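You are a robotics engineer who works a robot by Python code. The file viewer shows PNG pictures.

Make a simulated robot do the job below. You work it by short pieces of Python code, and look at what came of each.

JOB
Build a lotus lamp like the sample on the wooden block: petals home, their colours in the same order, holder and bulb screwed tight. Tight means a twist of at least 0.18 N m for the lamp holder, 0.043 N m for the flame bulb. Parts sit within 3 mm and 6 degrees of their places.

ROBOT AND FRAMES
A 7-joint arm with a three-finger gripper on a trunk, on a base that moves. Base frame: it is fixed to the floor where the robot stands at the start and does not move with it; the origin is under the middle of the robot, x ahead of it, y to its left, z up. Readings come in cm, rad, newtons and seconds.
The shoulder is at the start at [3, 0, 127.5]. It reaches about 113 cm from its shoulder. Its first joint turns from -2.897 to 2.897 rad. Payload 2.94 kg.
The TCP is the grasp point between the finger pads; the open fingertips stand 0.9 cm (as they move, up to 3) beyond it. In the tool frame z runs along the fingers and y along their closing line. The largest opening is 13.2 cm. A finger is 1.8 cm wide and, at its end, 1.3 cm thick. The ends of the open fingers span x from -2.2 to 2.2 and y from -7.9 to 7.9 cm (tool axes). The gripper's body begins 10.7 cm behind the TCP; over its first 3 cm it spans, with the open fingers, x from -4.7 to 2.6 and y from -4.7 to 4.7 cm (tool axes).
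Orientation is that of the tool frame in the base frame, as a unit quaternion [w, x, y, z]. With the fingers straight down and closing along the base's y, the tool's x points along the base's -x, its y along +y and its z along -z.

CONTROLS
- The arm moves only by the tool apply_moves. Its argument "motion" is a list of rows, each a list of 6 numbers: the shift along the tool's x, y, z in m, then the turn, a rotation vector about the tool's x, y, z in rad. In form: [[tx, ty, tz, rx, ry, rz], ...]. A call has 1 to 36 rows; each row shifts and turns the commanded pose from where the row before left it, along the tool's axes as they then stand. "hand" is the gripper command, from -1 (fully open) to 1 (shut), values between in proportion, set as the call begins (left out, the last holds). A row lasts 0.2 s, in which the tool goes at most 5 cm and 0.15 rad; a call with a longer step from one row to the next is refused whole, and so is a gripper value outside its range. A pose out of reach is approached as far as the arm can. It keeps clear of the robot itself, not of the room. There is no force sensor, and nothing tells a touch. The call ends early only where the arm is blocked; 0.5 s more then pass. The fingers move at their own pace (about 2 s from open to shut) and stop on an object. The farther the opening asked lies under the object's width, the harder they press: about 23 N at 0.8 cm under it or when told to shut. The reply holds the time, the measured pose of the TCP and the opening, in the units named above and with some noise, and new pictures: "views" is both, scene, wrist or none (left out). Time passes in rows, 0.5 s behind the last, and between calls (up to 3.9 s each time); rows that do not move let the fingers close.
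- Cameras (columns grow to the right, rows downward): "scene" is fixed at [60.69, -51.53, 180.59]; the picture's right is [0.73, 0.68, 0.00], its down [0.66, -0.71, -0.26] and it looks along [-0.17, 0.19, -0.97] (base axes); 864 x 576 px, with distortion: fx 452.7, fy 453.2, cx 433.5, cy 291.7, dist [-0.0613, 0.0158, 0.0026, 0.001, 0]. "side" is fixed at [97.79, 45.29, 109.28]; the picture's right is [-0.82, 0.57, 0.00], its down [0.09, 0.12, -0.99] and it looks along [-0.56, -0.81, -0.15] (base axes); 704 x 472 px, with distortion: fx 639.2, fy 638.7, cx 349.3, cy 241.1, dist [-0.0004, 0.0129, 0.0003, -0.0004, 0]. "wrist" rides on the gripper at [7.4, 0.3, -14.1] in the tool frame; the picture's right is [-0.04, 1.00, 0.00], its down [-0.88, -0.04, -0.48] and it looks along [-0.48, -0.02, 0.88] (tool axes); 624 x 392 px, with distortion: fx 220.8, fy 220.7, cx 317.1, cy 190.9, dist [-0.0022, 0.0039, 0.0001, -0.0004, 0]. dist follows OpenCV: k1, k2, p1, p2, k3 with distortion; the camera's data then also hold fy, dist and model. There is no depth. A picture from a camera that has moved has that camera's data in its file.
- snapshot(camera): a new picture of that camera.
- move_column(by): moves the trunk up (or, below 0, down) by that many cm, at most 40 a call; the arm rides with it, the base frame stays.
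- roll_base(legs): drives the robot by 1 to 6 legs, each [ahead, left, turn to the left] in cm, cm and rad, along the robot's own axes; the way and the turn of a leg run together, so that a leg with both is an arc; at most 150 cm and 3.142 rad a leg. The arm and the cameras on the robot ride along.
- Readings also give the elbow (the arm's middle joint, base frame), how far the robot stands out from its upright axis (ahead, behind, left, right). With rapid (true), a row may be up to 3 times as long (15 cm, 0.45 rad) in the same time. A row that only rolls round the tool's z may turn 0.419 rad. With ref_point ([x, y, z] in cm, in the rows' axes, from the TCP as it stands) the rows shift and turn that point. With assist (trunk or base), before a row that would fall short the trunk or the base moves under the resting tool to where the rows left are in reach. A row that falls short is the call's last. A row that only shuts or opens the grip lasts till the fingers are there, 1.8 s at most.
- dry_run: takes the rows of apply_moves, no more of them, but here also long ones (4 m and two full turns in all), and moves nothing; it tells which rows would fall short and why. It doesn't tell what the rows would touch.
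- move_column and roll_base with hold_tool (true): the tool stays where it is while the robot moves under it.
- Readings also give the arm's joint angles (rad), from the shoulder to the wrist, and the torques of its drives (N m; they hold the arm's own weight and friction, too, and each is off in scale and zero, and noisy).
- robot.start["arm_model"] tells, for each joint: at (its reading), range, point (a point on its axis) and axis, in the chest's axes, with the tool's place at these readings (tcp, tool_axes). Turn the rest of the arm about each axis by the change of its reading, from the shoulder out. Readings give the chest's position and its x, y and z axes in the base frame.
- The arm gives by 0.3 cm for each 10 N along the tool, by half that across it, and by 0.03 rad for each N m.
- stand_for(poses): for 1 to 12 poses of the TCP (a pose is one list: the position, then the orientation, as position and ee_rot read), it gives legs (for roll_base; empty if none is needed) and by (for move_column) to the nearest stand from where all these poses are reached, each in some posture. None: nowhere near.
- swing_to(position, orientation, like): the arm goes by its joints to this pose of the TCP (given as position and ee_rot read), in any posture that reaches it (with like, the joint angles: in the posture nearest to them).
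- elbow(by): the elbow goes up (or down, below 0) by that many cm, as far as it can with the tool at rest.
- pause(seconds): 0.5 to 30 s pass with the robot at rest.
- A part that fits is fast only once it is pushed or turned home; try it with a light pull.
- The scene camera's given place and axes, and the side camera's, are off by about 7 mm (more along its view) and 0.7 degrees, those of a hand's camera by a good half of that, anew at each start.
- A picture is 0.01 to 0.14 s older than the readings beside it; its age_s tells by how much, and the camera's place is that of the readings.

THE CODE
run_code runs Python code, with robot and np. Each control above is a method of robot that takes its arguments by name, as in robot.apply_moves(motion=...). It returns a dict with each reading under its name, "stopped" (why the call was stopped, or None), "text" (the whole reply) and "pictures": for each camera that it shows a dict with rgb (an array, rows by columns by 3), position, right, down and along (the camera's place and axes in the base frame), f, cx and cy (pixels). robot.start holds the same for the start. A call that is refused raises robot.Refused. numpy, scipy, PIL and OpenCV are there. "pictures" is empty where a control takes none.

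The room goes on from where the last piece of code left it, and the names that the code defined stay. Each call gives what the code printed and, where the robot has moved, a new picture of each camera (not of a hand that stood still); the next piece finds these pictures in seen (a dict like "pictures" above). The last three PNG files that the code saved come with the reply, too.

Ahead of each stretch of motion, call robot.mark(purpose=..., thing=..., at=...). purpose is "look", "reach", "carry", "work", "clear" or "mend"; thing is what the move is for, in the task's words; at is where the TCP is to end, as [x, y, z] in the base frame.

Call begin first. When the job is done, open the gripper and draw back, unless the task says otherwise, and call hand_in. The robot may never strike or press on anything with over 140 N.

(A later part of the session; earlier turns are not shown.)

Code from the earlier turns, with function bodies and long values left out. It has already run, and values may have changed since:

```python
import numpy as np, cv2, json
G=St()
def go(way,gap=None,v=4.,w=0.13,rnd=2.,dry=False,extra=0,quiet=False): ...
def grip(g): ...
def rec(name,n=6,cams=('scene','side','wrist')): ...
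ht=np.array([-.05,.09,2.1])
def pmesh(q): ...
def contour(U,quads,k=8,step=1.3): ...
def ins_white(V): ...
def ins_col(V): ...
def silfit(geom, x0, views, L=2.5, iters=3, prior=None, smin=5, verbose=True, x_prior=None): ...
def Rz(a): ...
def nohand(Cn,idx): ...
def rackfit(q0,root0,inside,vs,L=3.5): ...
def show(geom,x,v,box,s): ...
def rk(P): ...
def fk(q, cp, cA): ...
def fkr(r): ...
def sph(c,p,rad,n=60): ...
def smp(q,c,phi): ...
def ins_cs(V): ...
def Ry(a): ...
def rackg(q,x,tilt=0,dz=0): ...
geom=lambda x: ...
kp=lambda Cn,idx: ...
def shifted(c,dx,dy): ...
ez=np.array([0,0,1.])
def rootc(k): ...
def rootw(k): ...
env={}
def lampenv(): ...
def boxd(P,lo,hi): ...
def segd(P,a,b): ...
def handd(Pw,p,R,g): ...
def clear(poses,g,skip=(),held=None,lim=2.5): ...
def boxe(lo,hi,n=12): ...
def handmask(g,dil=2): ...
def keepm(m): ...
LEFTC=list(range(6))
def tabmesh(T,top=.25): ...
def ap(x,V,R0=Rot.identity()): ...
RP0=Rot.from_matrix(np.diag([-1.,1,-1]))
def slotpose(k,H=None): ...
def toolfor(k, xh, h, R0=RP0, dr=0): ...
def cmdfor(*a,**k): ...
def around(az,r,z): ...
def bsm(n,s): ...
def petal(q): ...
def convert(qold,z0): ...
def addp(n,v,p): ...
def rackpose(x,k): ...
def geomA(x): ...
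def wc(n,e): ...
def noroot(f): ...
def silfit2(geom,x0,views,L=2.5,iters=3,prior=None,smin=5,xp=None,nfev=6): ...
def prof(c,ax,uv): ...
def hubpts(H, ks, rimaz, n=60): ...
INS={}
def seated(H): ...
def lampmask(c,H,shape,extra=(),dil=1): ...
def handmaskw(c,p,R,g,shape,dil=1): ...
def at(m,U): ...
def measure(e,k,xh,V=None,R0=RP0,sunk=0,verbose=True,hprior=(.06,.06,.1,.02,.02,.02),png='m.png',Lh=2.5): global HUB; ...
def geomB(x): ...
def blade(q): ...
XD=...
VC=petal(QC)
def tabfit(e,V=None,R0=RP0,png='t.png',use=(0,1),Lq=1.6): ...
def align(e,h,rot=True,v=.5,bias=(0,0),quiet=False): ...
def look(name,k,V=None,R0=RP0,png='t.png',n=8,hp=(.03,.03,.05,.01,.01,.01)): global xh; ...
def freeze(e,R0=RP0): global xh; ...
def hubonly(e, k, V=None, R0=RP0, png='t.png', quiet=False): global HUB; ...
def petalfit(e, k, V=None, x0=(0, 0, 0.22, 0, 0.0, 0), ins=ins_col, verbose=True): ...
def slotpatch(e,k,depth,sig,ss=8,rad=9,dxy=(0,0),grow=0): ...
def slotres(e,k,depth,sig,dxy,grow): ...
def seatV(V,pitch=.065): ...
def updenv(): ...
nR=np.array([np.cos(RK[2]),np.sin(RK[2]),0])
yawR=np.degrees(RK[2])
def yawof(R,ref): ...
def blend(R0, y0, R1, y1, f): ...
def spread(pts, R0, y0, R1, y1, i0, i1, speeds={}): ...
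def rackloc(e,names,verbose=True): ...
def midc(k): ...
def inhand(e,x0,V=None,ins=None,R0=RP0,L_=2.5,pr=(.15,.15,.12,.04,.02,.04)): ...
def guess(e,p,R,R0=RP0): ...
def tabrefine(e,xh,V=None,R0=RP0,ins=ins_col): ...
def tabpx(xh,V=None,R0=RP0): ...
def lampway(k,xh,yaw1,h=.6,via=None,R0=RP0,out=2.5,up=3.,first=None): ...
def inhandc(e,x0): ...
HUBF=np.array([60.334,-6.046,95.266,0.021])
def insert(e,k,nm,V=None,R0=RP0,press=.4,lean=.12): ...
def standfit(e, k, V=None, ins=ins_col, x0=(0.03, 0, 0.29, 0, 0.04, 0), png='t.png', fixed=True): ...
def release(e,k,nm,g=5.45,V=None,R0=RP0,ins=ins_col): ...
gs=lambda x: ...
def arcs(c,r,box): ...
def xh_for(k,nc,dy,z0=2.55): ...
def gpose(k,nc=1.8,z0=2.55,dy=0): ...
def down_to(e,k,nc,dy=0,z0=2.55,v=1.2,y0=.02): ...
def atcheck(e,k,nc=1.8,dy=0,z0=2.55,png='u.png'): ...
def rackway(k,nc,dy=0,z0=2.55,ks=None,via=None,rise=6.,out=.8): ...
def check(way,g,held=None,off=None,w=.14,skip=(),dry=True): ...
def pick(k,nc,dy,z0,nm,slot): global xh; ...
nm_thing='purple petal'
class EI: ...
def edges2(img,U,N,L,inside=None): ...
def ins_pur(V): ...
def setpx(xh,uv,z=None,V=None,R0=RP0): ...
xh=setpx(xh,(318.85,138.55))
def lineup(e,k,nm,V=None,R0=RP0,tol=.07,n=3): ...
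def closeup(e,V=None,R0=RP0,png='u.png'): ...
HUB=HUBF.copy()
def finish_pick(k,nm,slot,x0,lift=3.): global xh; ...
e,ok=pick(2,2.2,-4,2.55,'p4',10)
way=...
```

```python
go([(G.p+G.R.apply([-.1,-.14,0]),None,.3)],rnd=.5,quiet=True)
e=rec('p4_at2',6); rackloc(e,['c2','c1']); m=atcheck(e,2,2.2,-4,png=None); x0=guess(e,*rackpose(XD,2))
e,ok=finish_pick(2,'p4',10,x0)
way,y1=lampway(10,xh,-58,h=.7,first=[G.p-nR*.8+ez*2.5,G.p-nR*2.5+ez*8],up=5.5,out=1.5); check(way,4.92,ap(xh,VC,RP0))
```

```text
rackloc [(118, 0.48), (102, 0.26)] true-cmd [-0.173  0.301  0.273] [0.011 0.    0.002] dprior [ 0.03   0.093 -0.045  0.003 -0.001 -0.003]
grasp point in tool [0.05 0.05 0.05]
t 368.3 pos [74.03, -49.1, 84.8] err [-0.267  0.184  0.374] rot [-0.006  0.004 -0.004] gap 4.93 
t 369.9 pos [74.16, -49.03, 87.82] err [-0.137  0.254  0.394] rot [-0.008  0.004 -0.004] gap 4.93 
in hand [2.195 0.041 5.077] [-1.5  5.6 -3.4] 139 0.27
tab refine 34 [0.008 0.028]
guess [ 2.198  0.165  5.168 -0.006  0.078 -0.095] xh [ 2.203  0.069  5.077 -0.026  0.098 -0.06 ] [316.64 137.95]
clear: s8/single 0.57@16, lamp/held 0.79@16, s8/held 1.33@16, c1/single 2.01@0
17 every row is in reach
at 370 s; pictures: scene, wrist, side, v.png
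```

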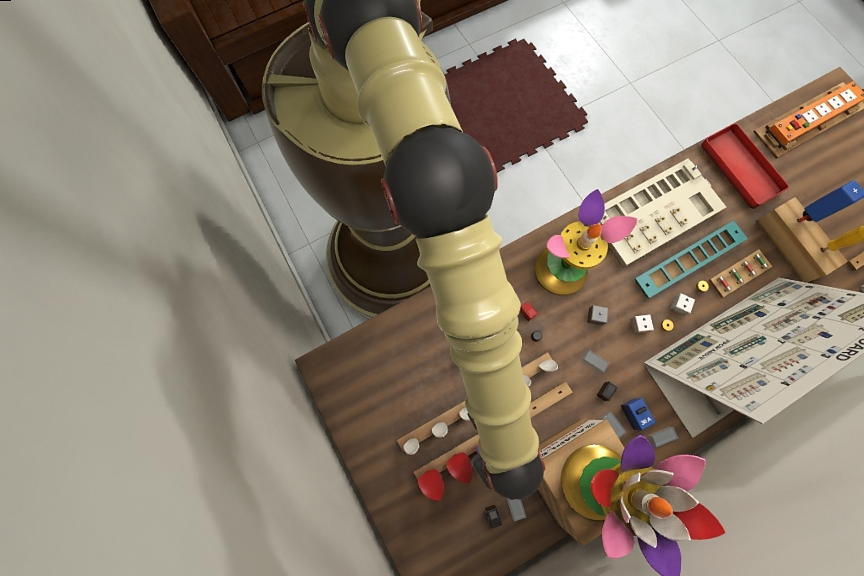

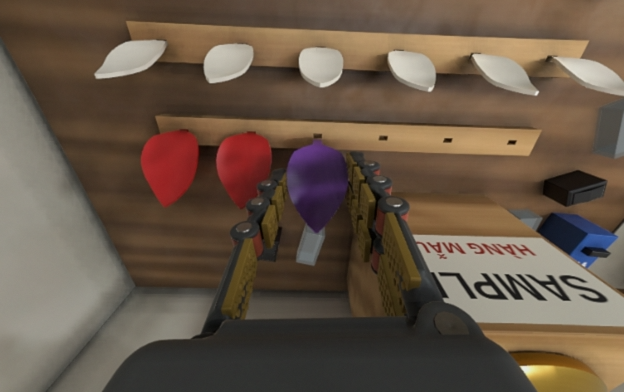

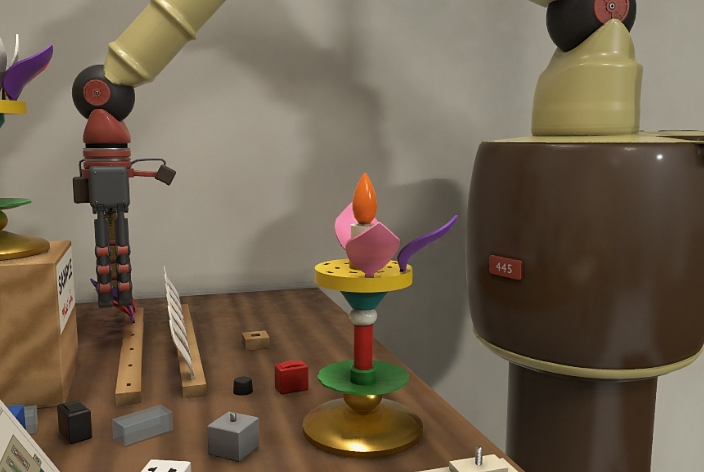

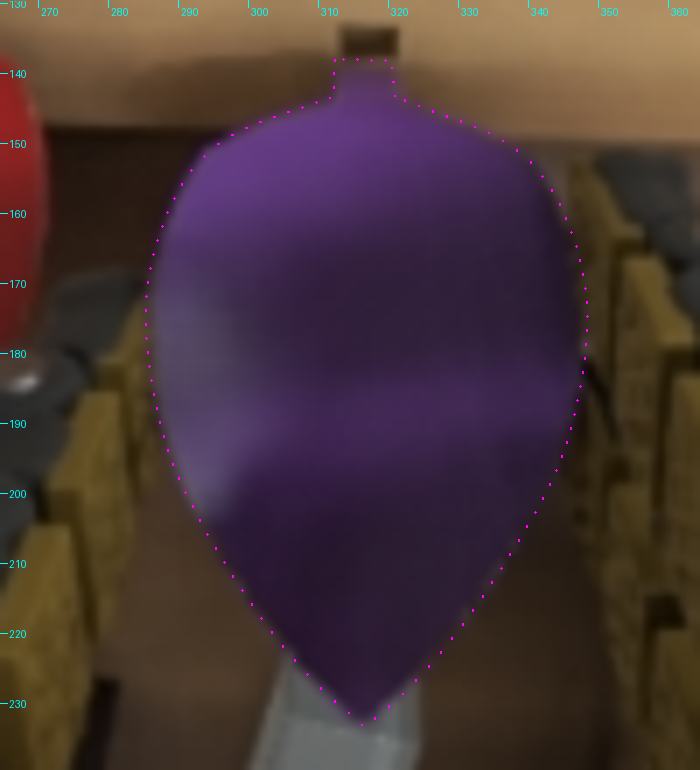

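```python
xh[4]=.078; xh=setpx(xh,(316.7,138.8),5.15)
way,y1=lampway(10,xh,-58,h=1.2,first=[G.p-nR*.8+ez*2.5,G.p-nR*2.5+ez*8],up=5.,out=1.5)
go(way,w=.14); G.yaw=y1
def look2(nm,k,ins,V=None,R0=RP0,hp=(.04,.04,.08,.015,.015,.015)):
    global xh,HUB
    e=rec(nm,8); EI.ins=ins; HUB=HUBF.copy(); x0=xh.copy()
    xh=measure(e,k,xh,V,R0,png=None,hprior=hp,Lh=2.); tabfit(e,V,R0,Lq=1.3); EI.ins=None; print(' before',x0.round(3),tabpx(x0,V,R0),'\n global',xh.round(3),tabpx(xh,V,R0)); xg=xh.copy()
    freeze(e); print(' tab',xh.round(3),tabpx(xh,V,R0)); xh=setpx(xh,tabpx(xh,V,R0),(xg[2]*2+xh[2])/3,V,R0); hubonly(e,k,V,R0,png=None); return e
e=look2('p4_hover',10,ins_pur)
```

```text
t 374.4 pos [63.43, -11.32, 103.21] err [-0.161  0.044  0.573] rot [ 0.005  0.006 -0.001] gap 4.93 
n [128, 162, 39, 71, 66, 42] med [0.5, 0.6, 0.4, 0.4, 0.3, 1.2] 
 hub [60.345 -6.032 95.274  0.022] xh [ 2.083  0.094  5.205 -0.017  0.05  -0.073] true-cmd [-0.181  0.178  0.449] 
 TIP(r,t,z) [0.125 0.063 1.203] root [0.099 0.054 2.476] ang deg [ 0.4 -1.1 -0.7]
 tab n [30, 48] d [ 0.073 -0.045 -0.08 ] TIP2 [0.198 0.018 1.123]
 before [ 2.126  0.072  5.15  -0.026  0.078 -0.06 ] [316.7 138.8] 
 global [ 2.083  0.094  5.205 -0.017  0.05  -0.073] [317.1 139.4]
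 tab [ 2.019  0.043  5.288 -0.017  0.05  -0.073] [316.58 139.85]
p4_hover n 128 hub [60.394 -6.082 95.318  0.02 ] TIP [0.173 0.012 1.196] ang [ 0.5 -1.2 -0.7] lag 0.47 tq [-0.93, -24.77, -20.79] [-0.34, 0.05]
at 374 s; pictures: scene, wrist, side, t.png
```

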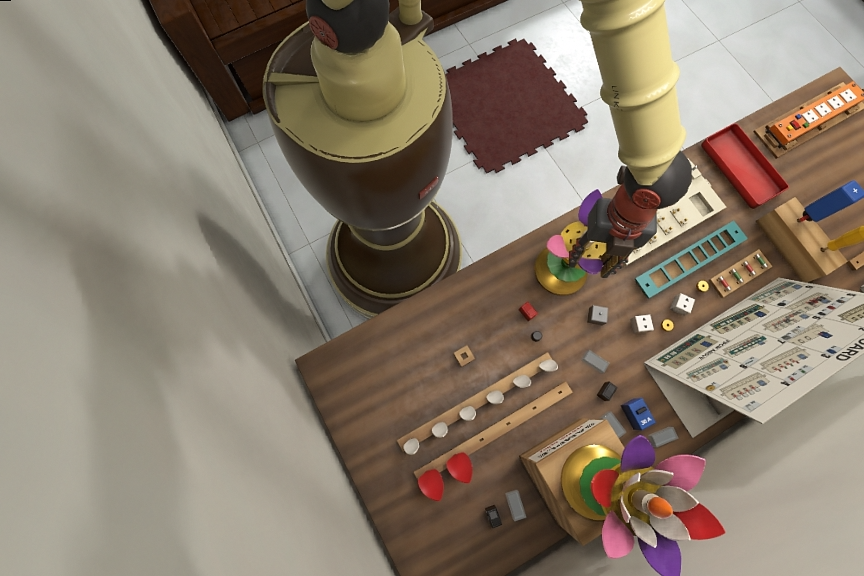

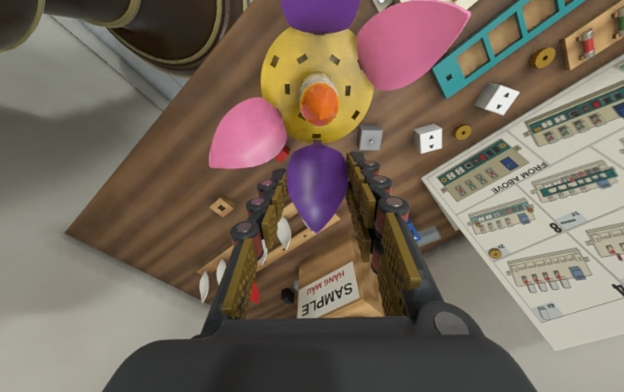

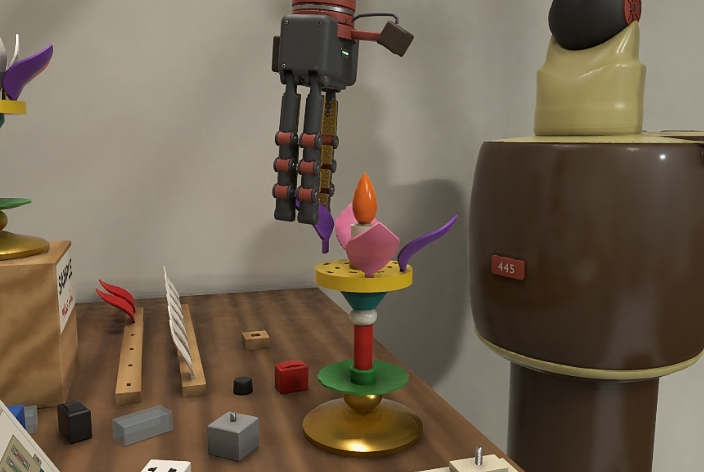

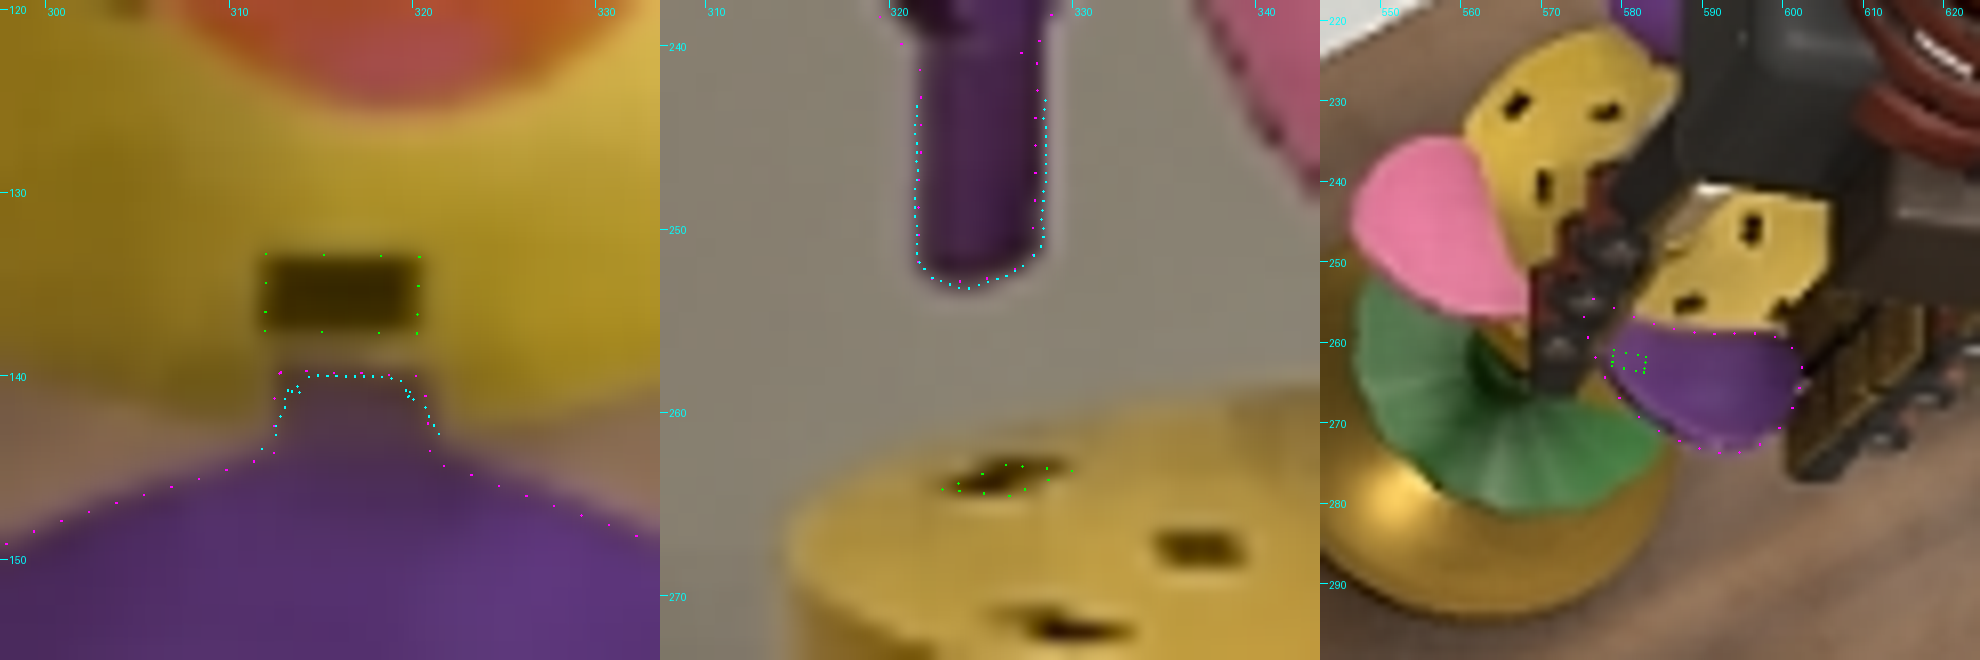

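```python
xh=setpx(xh,(316.8,139.35),5.22); xh[4]=.055; xh=setpx(xh,(316.8,139.35)); e=hubonly(e,10,png=None)
def lineup(e,k,nm,V=None,R0=RP0,tol=.07,n=3):
    for i in range(n):
        t=e['tip2'][:2]
        if np.abs(t).max()<tol and e['tip2'][2]<.4: break
        nt=np.linalg.norm(t); b=t*min(.06/nt,.45) if i==0 else t*0
        align(e,.17 if i==0 else .12,rot=np.abs(e['ang']).max()>.022,bias=b,quiet=True)
        e=hubonly(rec('%s_near%d'%(nm,i),6),k,V,R0,png=None)
    return e
def place(e,k,nm,ins,V=None,R0=RP0,g=5.45,press=.25,lean=.07):
    e=lineup(e,k,nm,V,R0); closeup(e,V,R0)
    if np.abs(e['tip2'][:2]).max()>.09: print('NOT LINED UP'); return e
    e,ok=insert(e,k,nm,V,R0,press=press,lean=lean)
    if ok and e['tip2'][2]<-.88 and e['lag']-e['lag0']>.06: e,x=release(e,k,nm,g,V,R0,ins)
    else: print('NOT RELEASED')
    return e
e=place(e,10,'p4',ins_pur)
```

```text
p4_hover n 128 hub [60.394 -6.082 95.319  0.02 ] TIP [0.12  0.032 1.205] ang [ 0.5 -0.9 -0.7] lag 0.47 tq [-0.93, -24.77, -20.79] [-0.34, 0.05]
p4_near0 n 115 hub [60.355 -6.016 95.29   0.021] TIP [ 0.055 -0.1    0.119] ang [ 0.5 -1.1 -0.7] lag 0.42 tq [-1.11, -24.38, -20.47] [-0.37, 0.08]
p4_near1 n 112 hub [60.351 -6.042 95.347  0.021] TIP [-0.069  0.005  0.047] ang [ 0.5 -1.  -0.7] lag 0.35 tq [-1.18, -24.26, -20.7] [-0.16, 0.13]
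p4_in n 111 hub [60.359 -6.036 95.395  0.02 ] TIP [ 0.017  0.02  -0.437] ang [ 0.3 -0.9 -0.7] lag 0.33 tq [-0.02, -25.41, -21.25] [-0.36, -0.52]
p4_home n 112 hub [60.344 -6.066 95.317  0.022] TIP [ 0.03   0.013 -1.034] ang [ 0.8 -0.9 -0.8] lag 0.62 tq [-2.3, -22.22, -18.44] [0.19, -0.37]
t 379.4 pos [63.14, -11.12, 101.09] err [-0.462  0.142  0.653] rot [ 0.003  0.007 -0.001] gap 5.41 
p4_rel n 112 hub [60.306 -6.039 95.344  0.022] TIP [ 0.048 -0.038 -1.117] ang [ 0.7 -0.9 -0.8] lag 0.34 tq [-0.4, -24.74, -21.03] [-0.36, 0.06]
  stands: root [-0.   -0.03  0.28] ang [ 0.4  4.  -0.3] [(143, 0.19), (30, 0.11), (32, 0.11)]
at 379 s; pictures: scene, wrist, side, u.png, t.png
```

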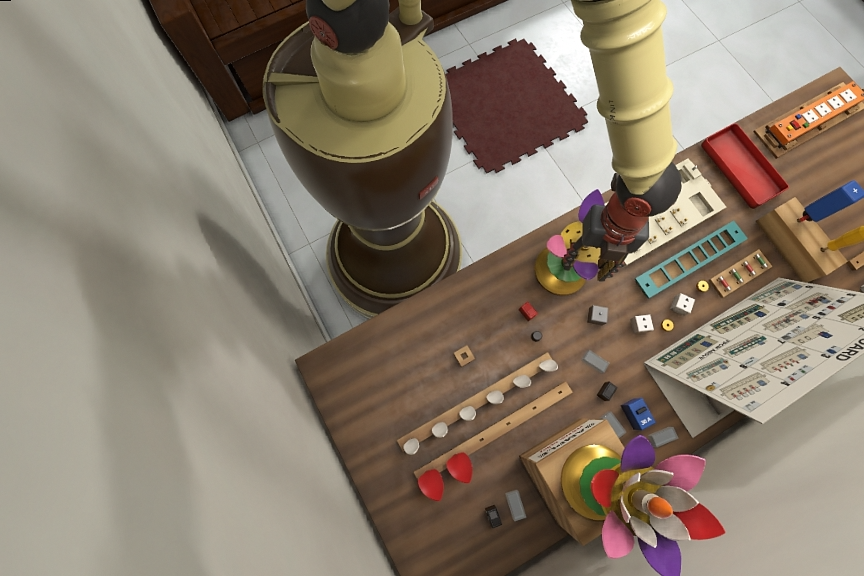

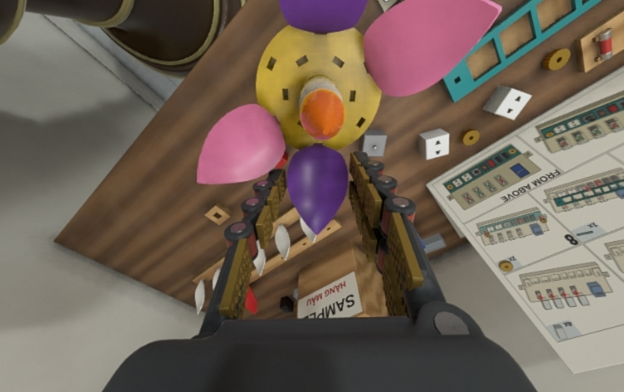

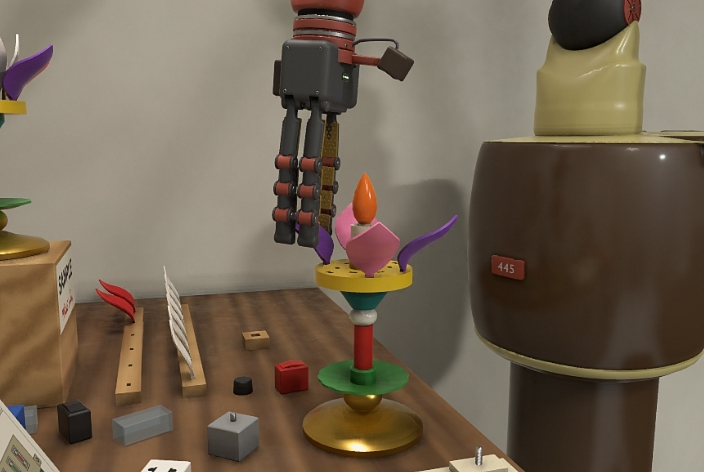

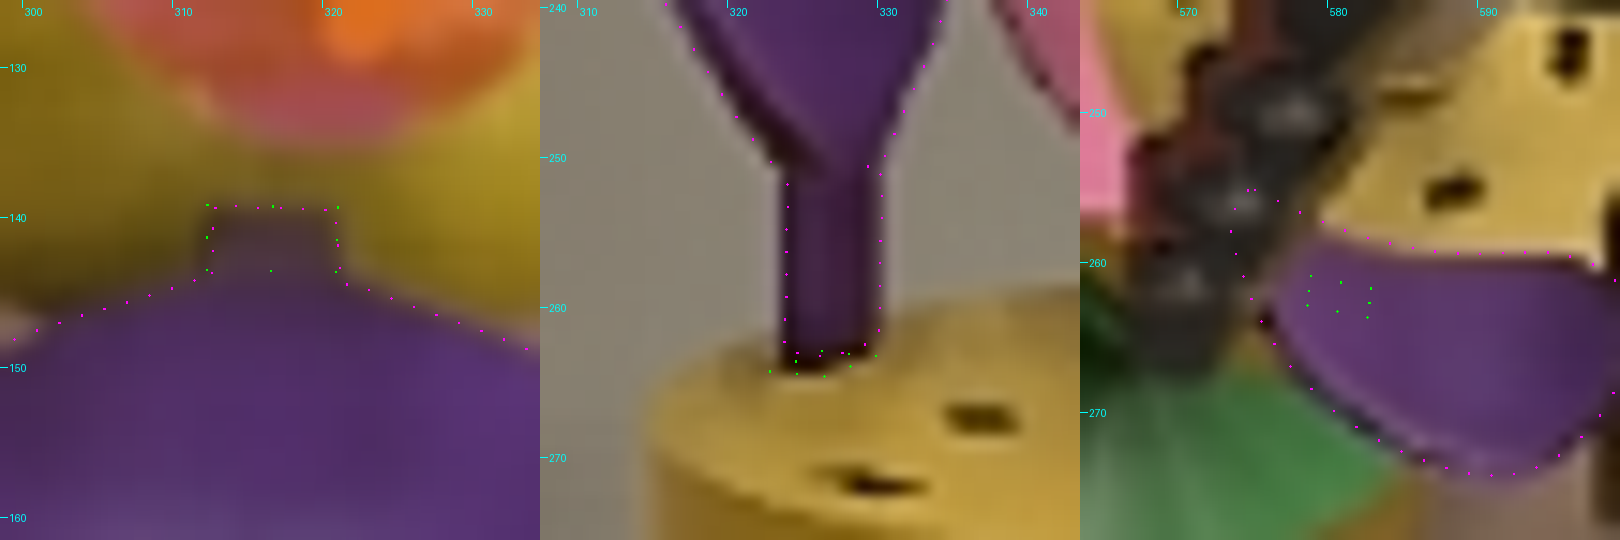

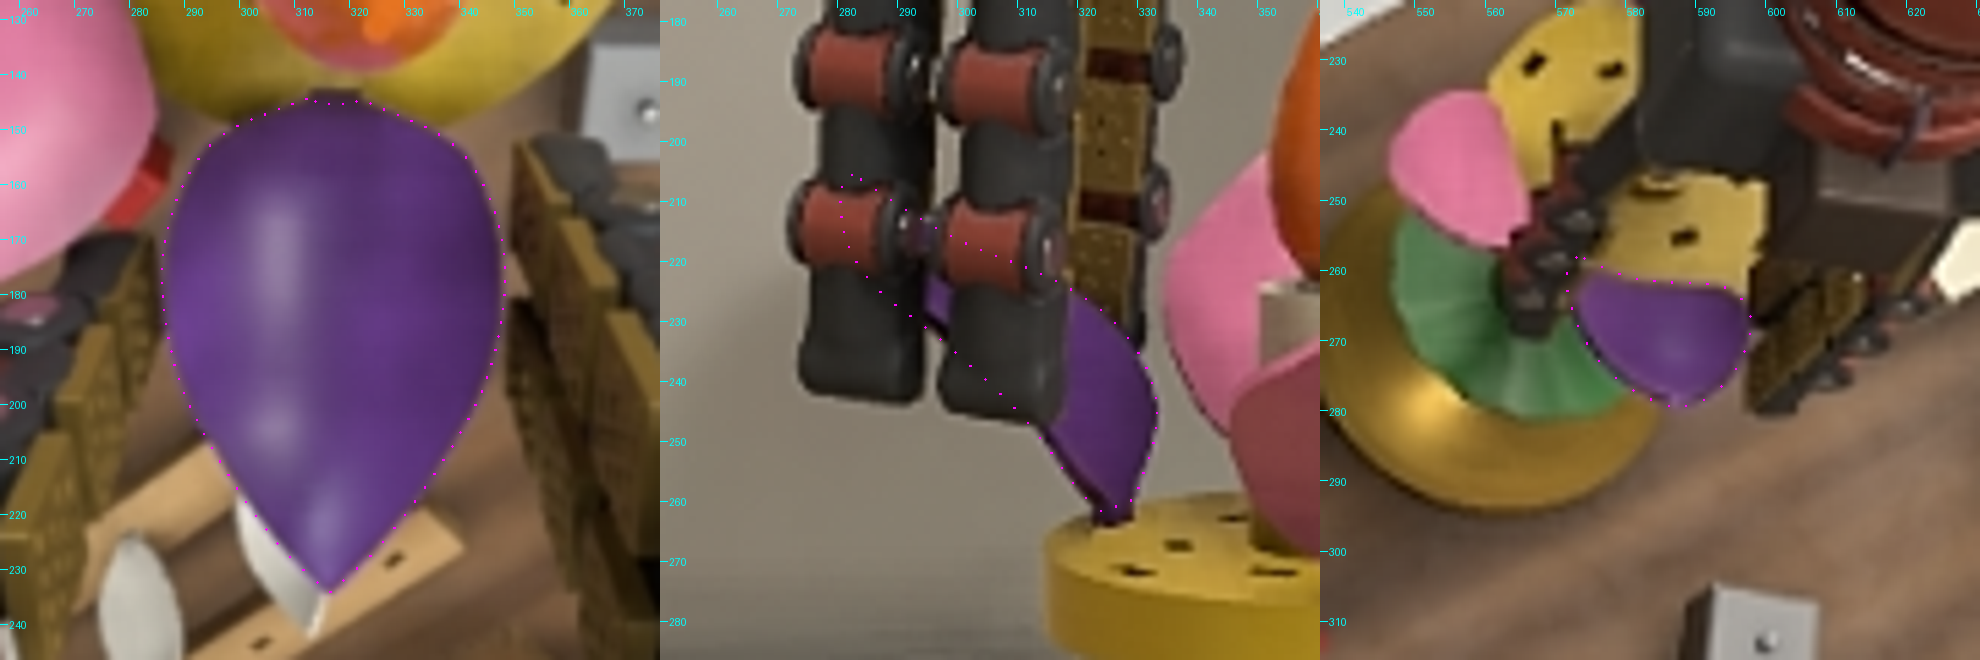

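```python
INS[10]=seatV(VC); HUB=HUBF.copy(); updenv(); OFFR=np.array([-.2,.3,.33])
def down_to(e,k,nc,dy=0,z0=2.55,v=1.2,y0=.02):
    pt,Rt=e['T']; R=e['cR']; tgt,_=gpose(k,nc,z0,dy)
    d=tgt-(pt+Rt.apply([ht[0],y0,2.0])-R.apply([0,0,2.0])); d[:2]*=.7; print('move',d.round(2)); p=G.p+d
    return go([(np.r_[p[:2],G.p[2]+d[2]*.3],None,.8),(p,None,v)],rnd=1.)
GR=(3.25,9,2.7)
way=rackway(1,*GR,ks=10,rise=5.5,out=1.5); check(way,5.45,off=np.array([-.3,.2,.4]))
```

```text
clear: s8/single 0.14@0, s10/single 0.19@0, s10/pair 0.20@0, c1/pair 0.94@17, c0/single 0.96@17, c1/single 1.41@17
18 every row is in reach
at 379 s; pictures: scene, wrist, side
```

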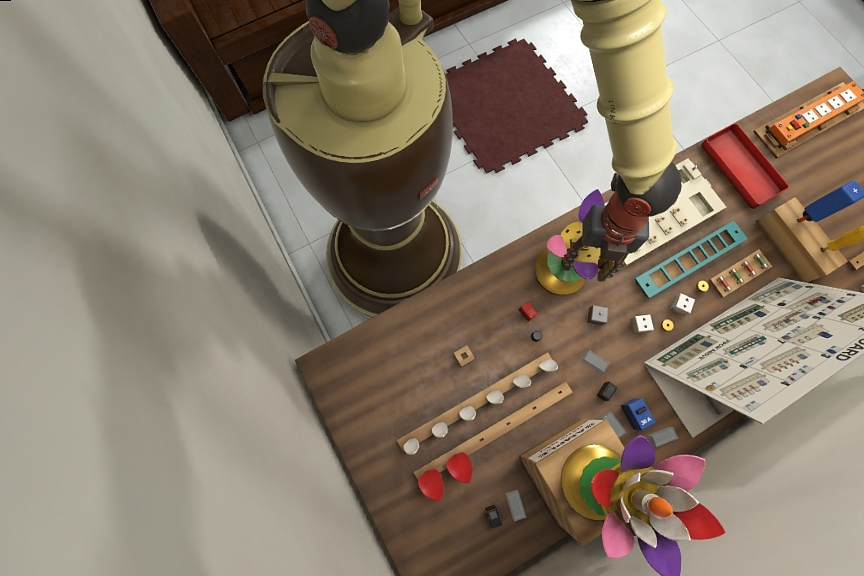

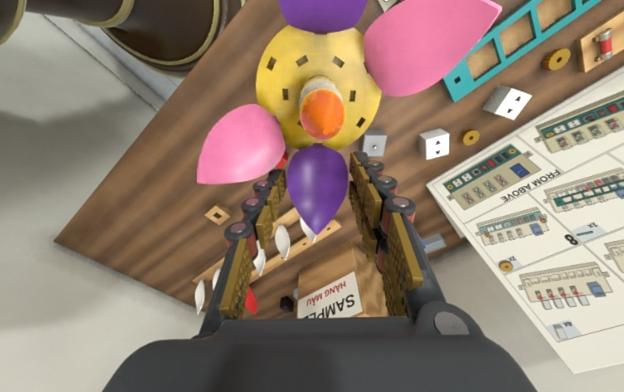

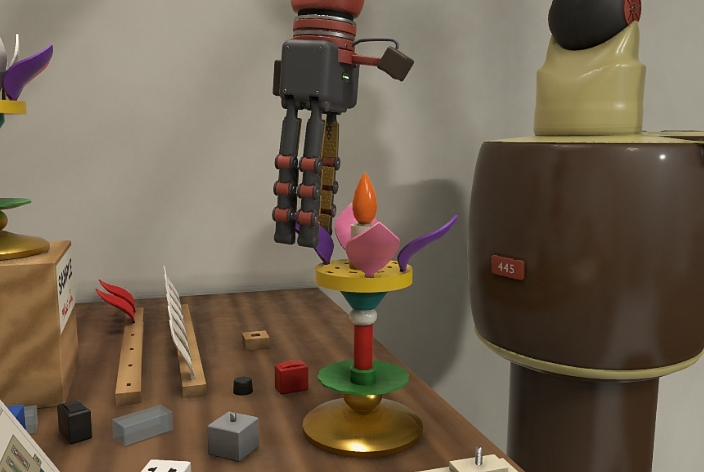

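```python
nm_thing='red petal'
robot.mark(purpose='reach',thing=nm_thing,at=list(gpose(1,GR[0],GR[2],GR[1])[0].round(1)))
go(way,w=.14); G.yaw=yawR-9
e,ok=pick(1,*GR,'p5',0)
if ok:
    way,y1=lampway(0,xh,-8,h=1.2,first=[G.p-nR*.8+ez*2.5,G.p-nR*2.5+ez*8],via=[around(-35,16,107)],up=6.,out=1.5); check(way,4.92,ap(xh,VC,RP0))
```

```text
t 384.3 pos [72.87, -56.0, 87.35] err [-0.336  0.216  0.28 ] rot [ 0.001  0.003 -0.001] gap 5.41 
rackloc [(136, 0.23), (80, 0.16)] true-cmd [-0.404  0.37   0.311] [0.004 0.002 0.   ] dprior [-0.056  0.163  0.089  0.002 -0.001 -0.002]
grasp point in tool [-0.15  0.02  2.58]
move [ 0.11 -0.05 -2.58]
t 385.5 pos [73.05, -55.9, 84.73] err [-0.265  0.366  0.242] rot [ 0.002  0.005 -0.001] gap 5.41 
rackloc [(136, 0.25), (89, 0.23)] true-cmd [-0.331  0.448  0.442] [0.004 0.003 0.001] dprior [-0.146  0.039  0.205  0.001 -0.001 -0.001]
grasp point in tool [-0.01 -0.08  0.13]
t 386.9 pos [73.05, -55.95, 84.77] err [-0.265  0.316  0.282] rot [-0.     0.006 -0.001] gap 4.81 
t 388.2 pos [73.22, -56.11, 87.84] err [-0.095  0.156  0.352] rot [ 0.     0.008 -0.003] gap 4.81 
in hand [ 3.108 -0.436  5.363] [-2.   2.   9.7] 142 0.23
tab refine 29 [-0.028  0.071]
guess [ 3.163 -0.327  5.401  0.01   0.075  0.146] xh [ 3.079 -0.365  5.363 -0.035  0.034  0.17 ] [311.01 128.74]
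clear: s10/single 1.16@19, lamp/held 1.28@19, s2/pair 1.35@19, s2/held 1.61@19, s10/held 1.62@19, c0/single 1.85@0
20 every row is in reach
at 388 s; pictures: scene, wrist, side, u.png, v.png
```

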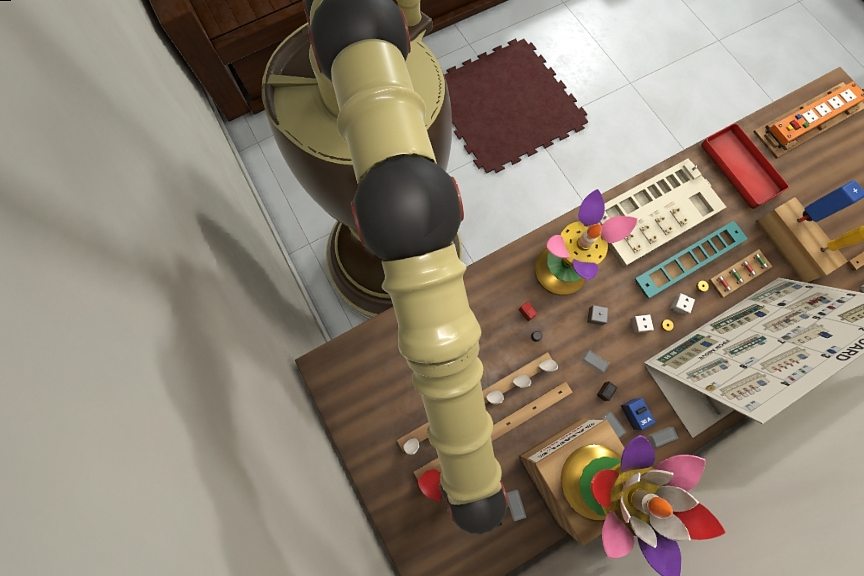

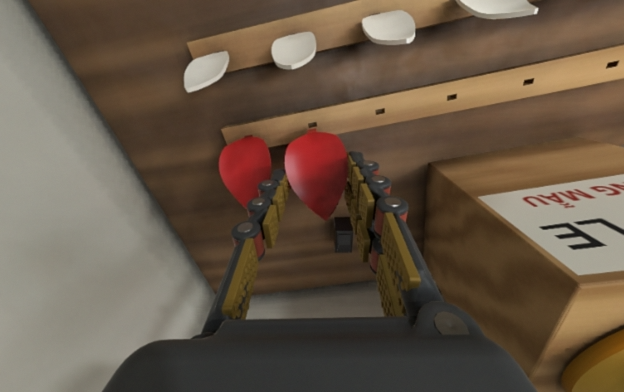

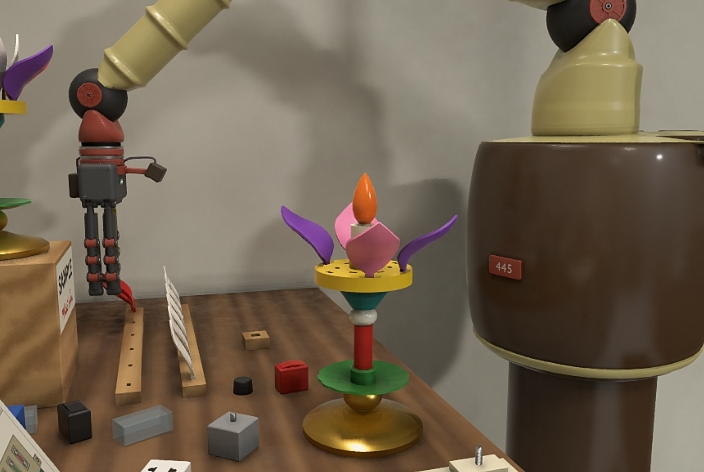

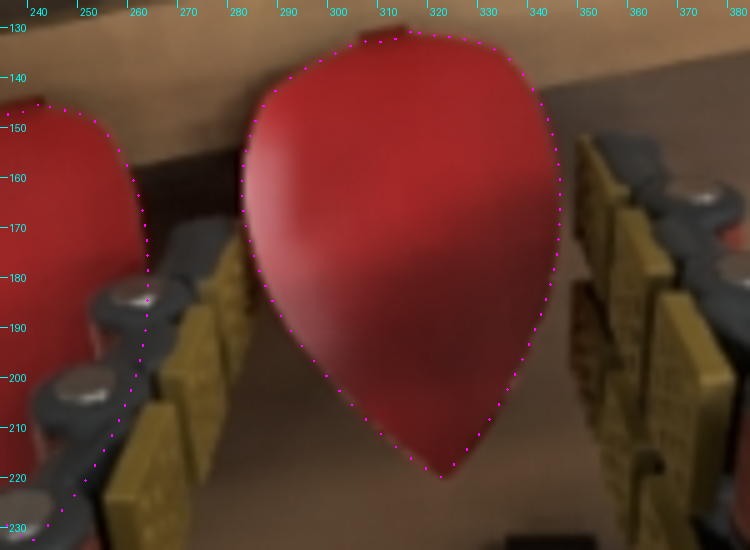

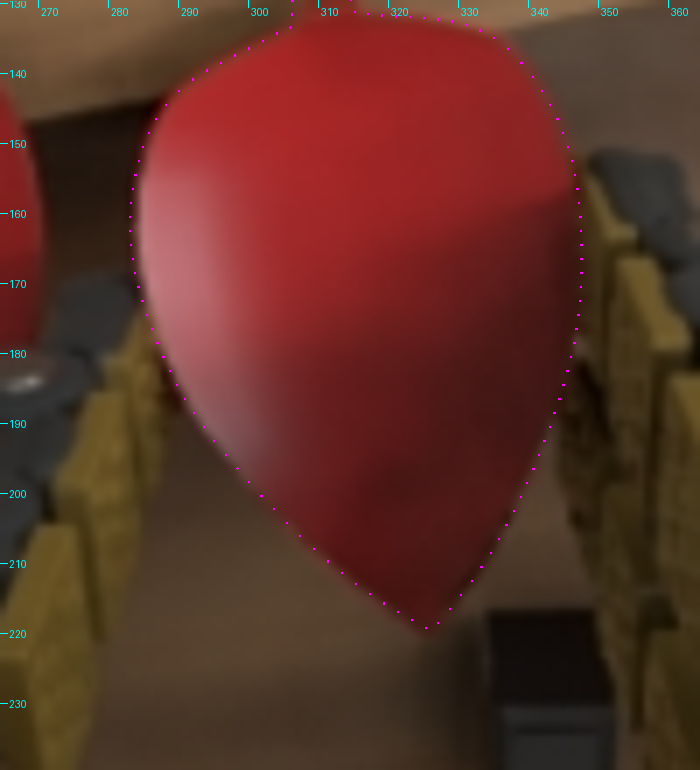

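```python
def ins_red(V):
    r,g,b=V[...,0],V[...,1],V[...,2]; mx=V.max(-1)+1; return np.clip(((r-1.55*g)/mx)/.3,0,1)
xh[4]+=.01; xh=setpx(xh,(311.0,128.9),5.32)
way,y1=lampway(0,xh,-8,h=1.25,first=[G.p-nR*.8+ez*2.5,G.p-nR*2.5+ez*8],via=[around(-35,16,107)],up=6.,out=1.5)
go(way,w=.14); G.yaw=y1
e=look2('p5_hover',0,ins_red)
```

```text
t 393.5 pos [67.39, -6.28, 103.46] err [-0.236  0.168  0.619] rot [-0.002  0.004 -0.005] gap 4.81 
n [109, 168, 37, 71, 87, 45] med [0.5, 1.0, 0.3, 1.2, 0.3, 0.6] 
 hub [60.338 -6.018 95.272  0.021] xh [ 3.083 -0.366  5.439 -0.027  0.036  0.16 ] true-cmd [-0.207  0.22   0.464] 
 TIP(r,t,z) [0.066 0.002 1.189] root [ 0.054 -0.013  2.462] ang deg [ 0.7 -0.5 -0.4]
 tab n [26, 51] d [ 0.067  0.041 -0.03 ] TIP2 [0.132 0.043 1.158]
 before [ 3.063 -0.364  5.32  -0.035  0.044  0.17 ] [311.  128.9] 
 global [ 3.083 -0.366  5.439 -0.027  0.036  0.16 ] [311.15 128.46]
 tab [ 3.025 -0.316  5.474 -0.027  0.036  0.16 ] [311.73 128.99]
p5_hover n 110 hub [60.306 -6.012 95.272  0.021] TIP [0.131 0.045 1.158] ang [ 0.7 -0.4 -0.4] lag 0.43 tq [-0.65, -25.91, -21.5] [-0.25, 0.05]
at 394 s; pictures: scene, wrist, side, t.png
```

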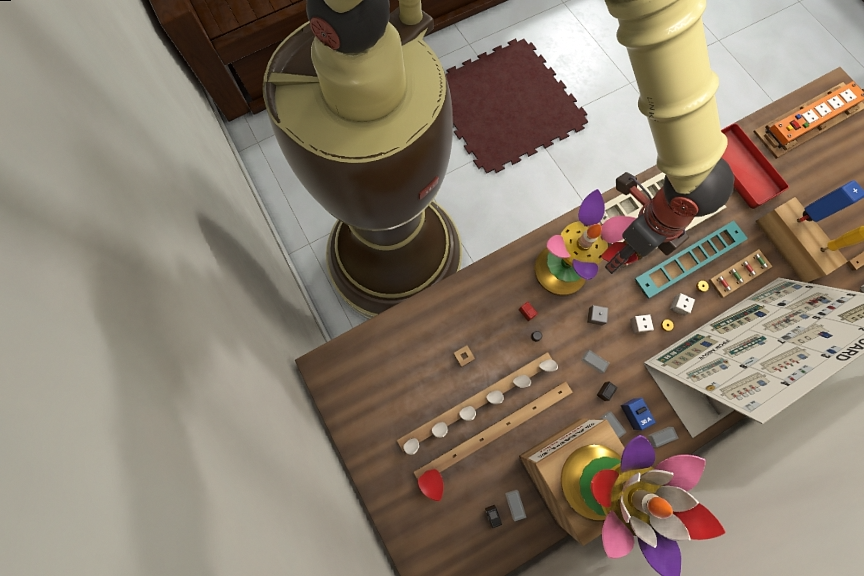

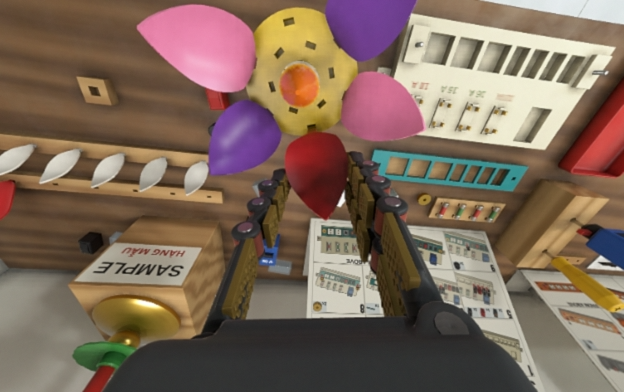

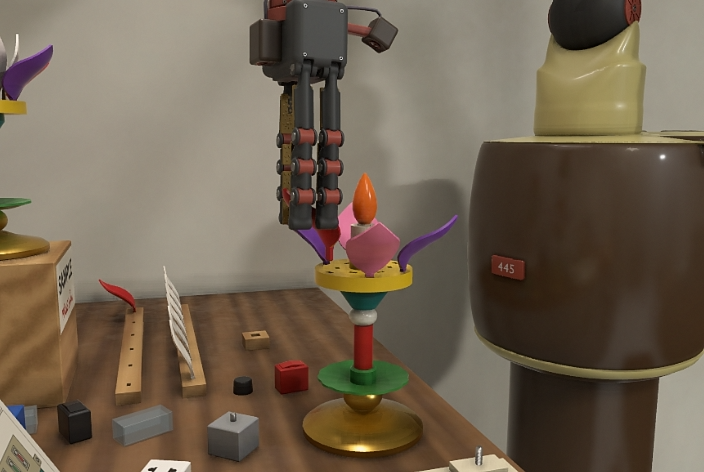

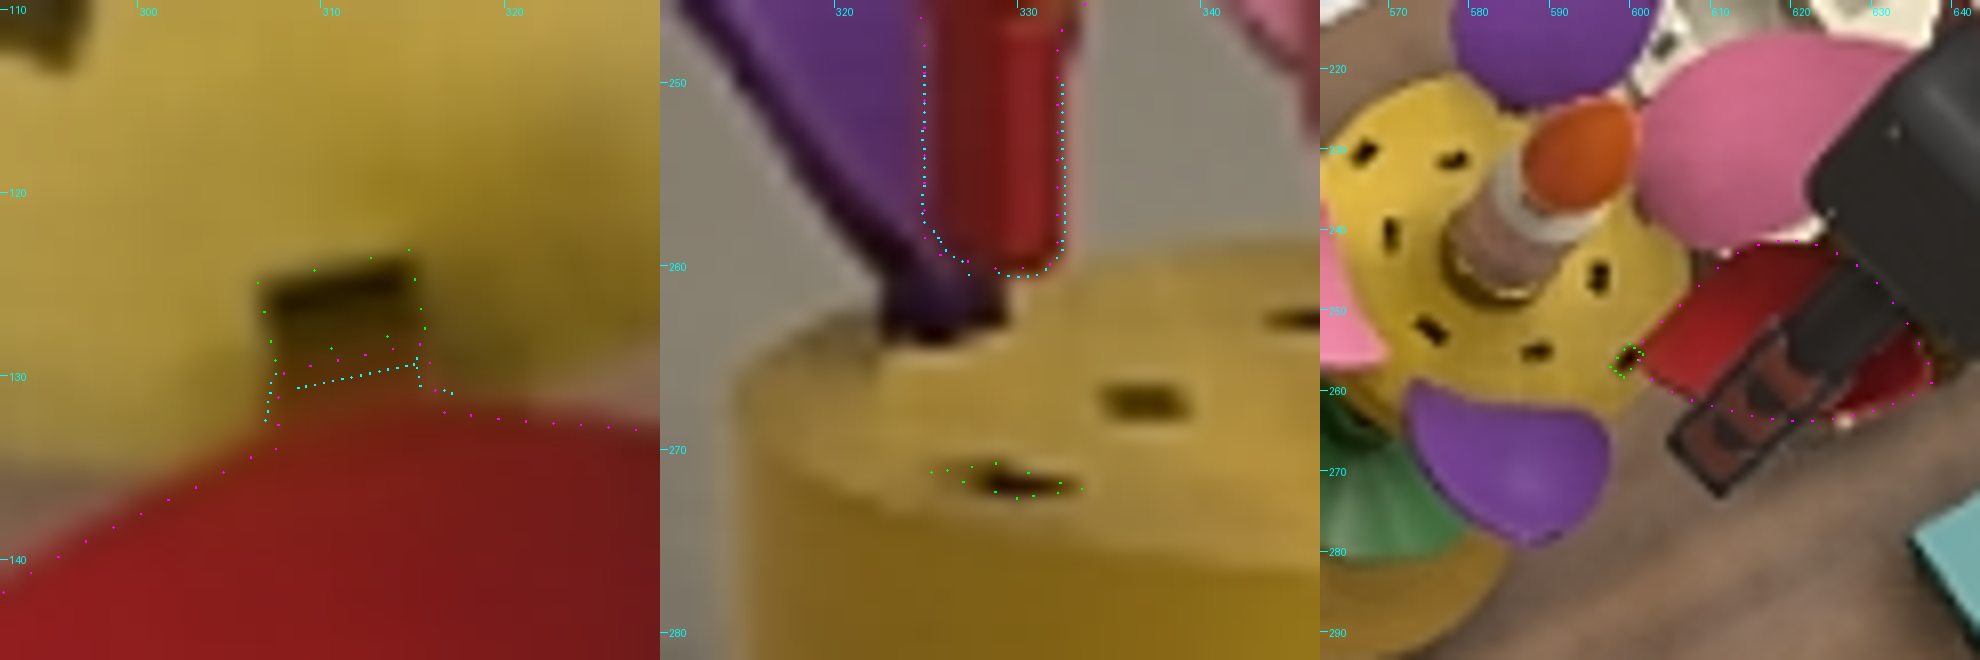

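```python
xh=setpx(xh,(311.25,128.75),5.44); e=hubonly(e,0,png=None)
p_,R_=toolfor(0,xh,.29); clear([(p_,R_)],5.4,lim=1)
e=place(e,0,'p5',ins_red,g=5.4,press=.22,lean=.1)
```

```text
p5_hover n 109 hub [60.306 -6.012 95.272  0.021] TIP [0.098 0.006 1.167] ang [ 0.7 -0.4 -0.4] lag 0.43 tq [-0.65, -25.91, -21.5] [-0.25, 0.05]
clear: s2/pair 0.30@0, s10/single 0.35@0
p5_near0 n 100 hub [60.313 -6.015 95.27   0.02 ] TIP [ 0.017 -0.06   0.183] ang [ 0.7 -0.4 -0.3] lag 0.45 tq [0.35, -27.54, -21.9] [-0.08, 0.02]
p5_in n 95 hub [60.315 -6.02  95.27   0.02 ] TIP [ 0.015 -0.037 -0.458] ang [ 0.8 -0.4 -0.4] lag 0.41 tq [0.31, -26.21, -19.9] [-0.31, 0.24]
p5_home n 88 hub [60.32  -6.024 95.272  0.021] TIP [-0.034 -0.033 -1.09 ] ang [ 0.9 -0.5 -0.5] lag 0.62 tq [-0.26, -23.66, -16.45] [-0.32, 0.89]
t 397.6 pos [67.26, -6.4, 101.03] err [-0.292 -0.025  0.534] rot [-0.004  0.006 -0.005] gap 5.35 
p5_rel n 92 hub [60.307 -6.016 95.267  0.02 ] TIP [-0.14  -0.119 -1.203] ang [ 0.8 -0.3 -0.5] lag 0.40 tq [-1.04, -26.7, -21.67] [-0.17, 0.18]
  stands: root [ 0.02 -0.03  0.23] ang [2.7 3.6 0.4] [(131, 0.14), (19, 0.44), (20, 0.13)]
at 398 s; pictures: scene, wrist, side, u.png, t.png
```

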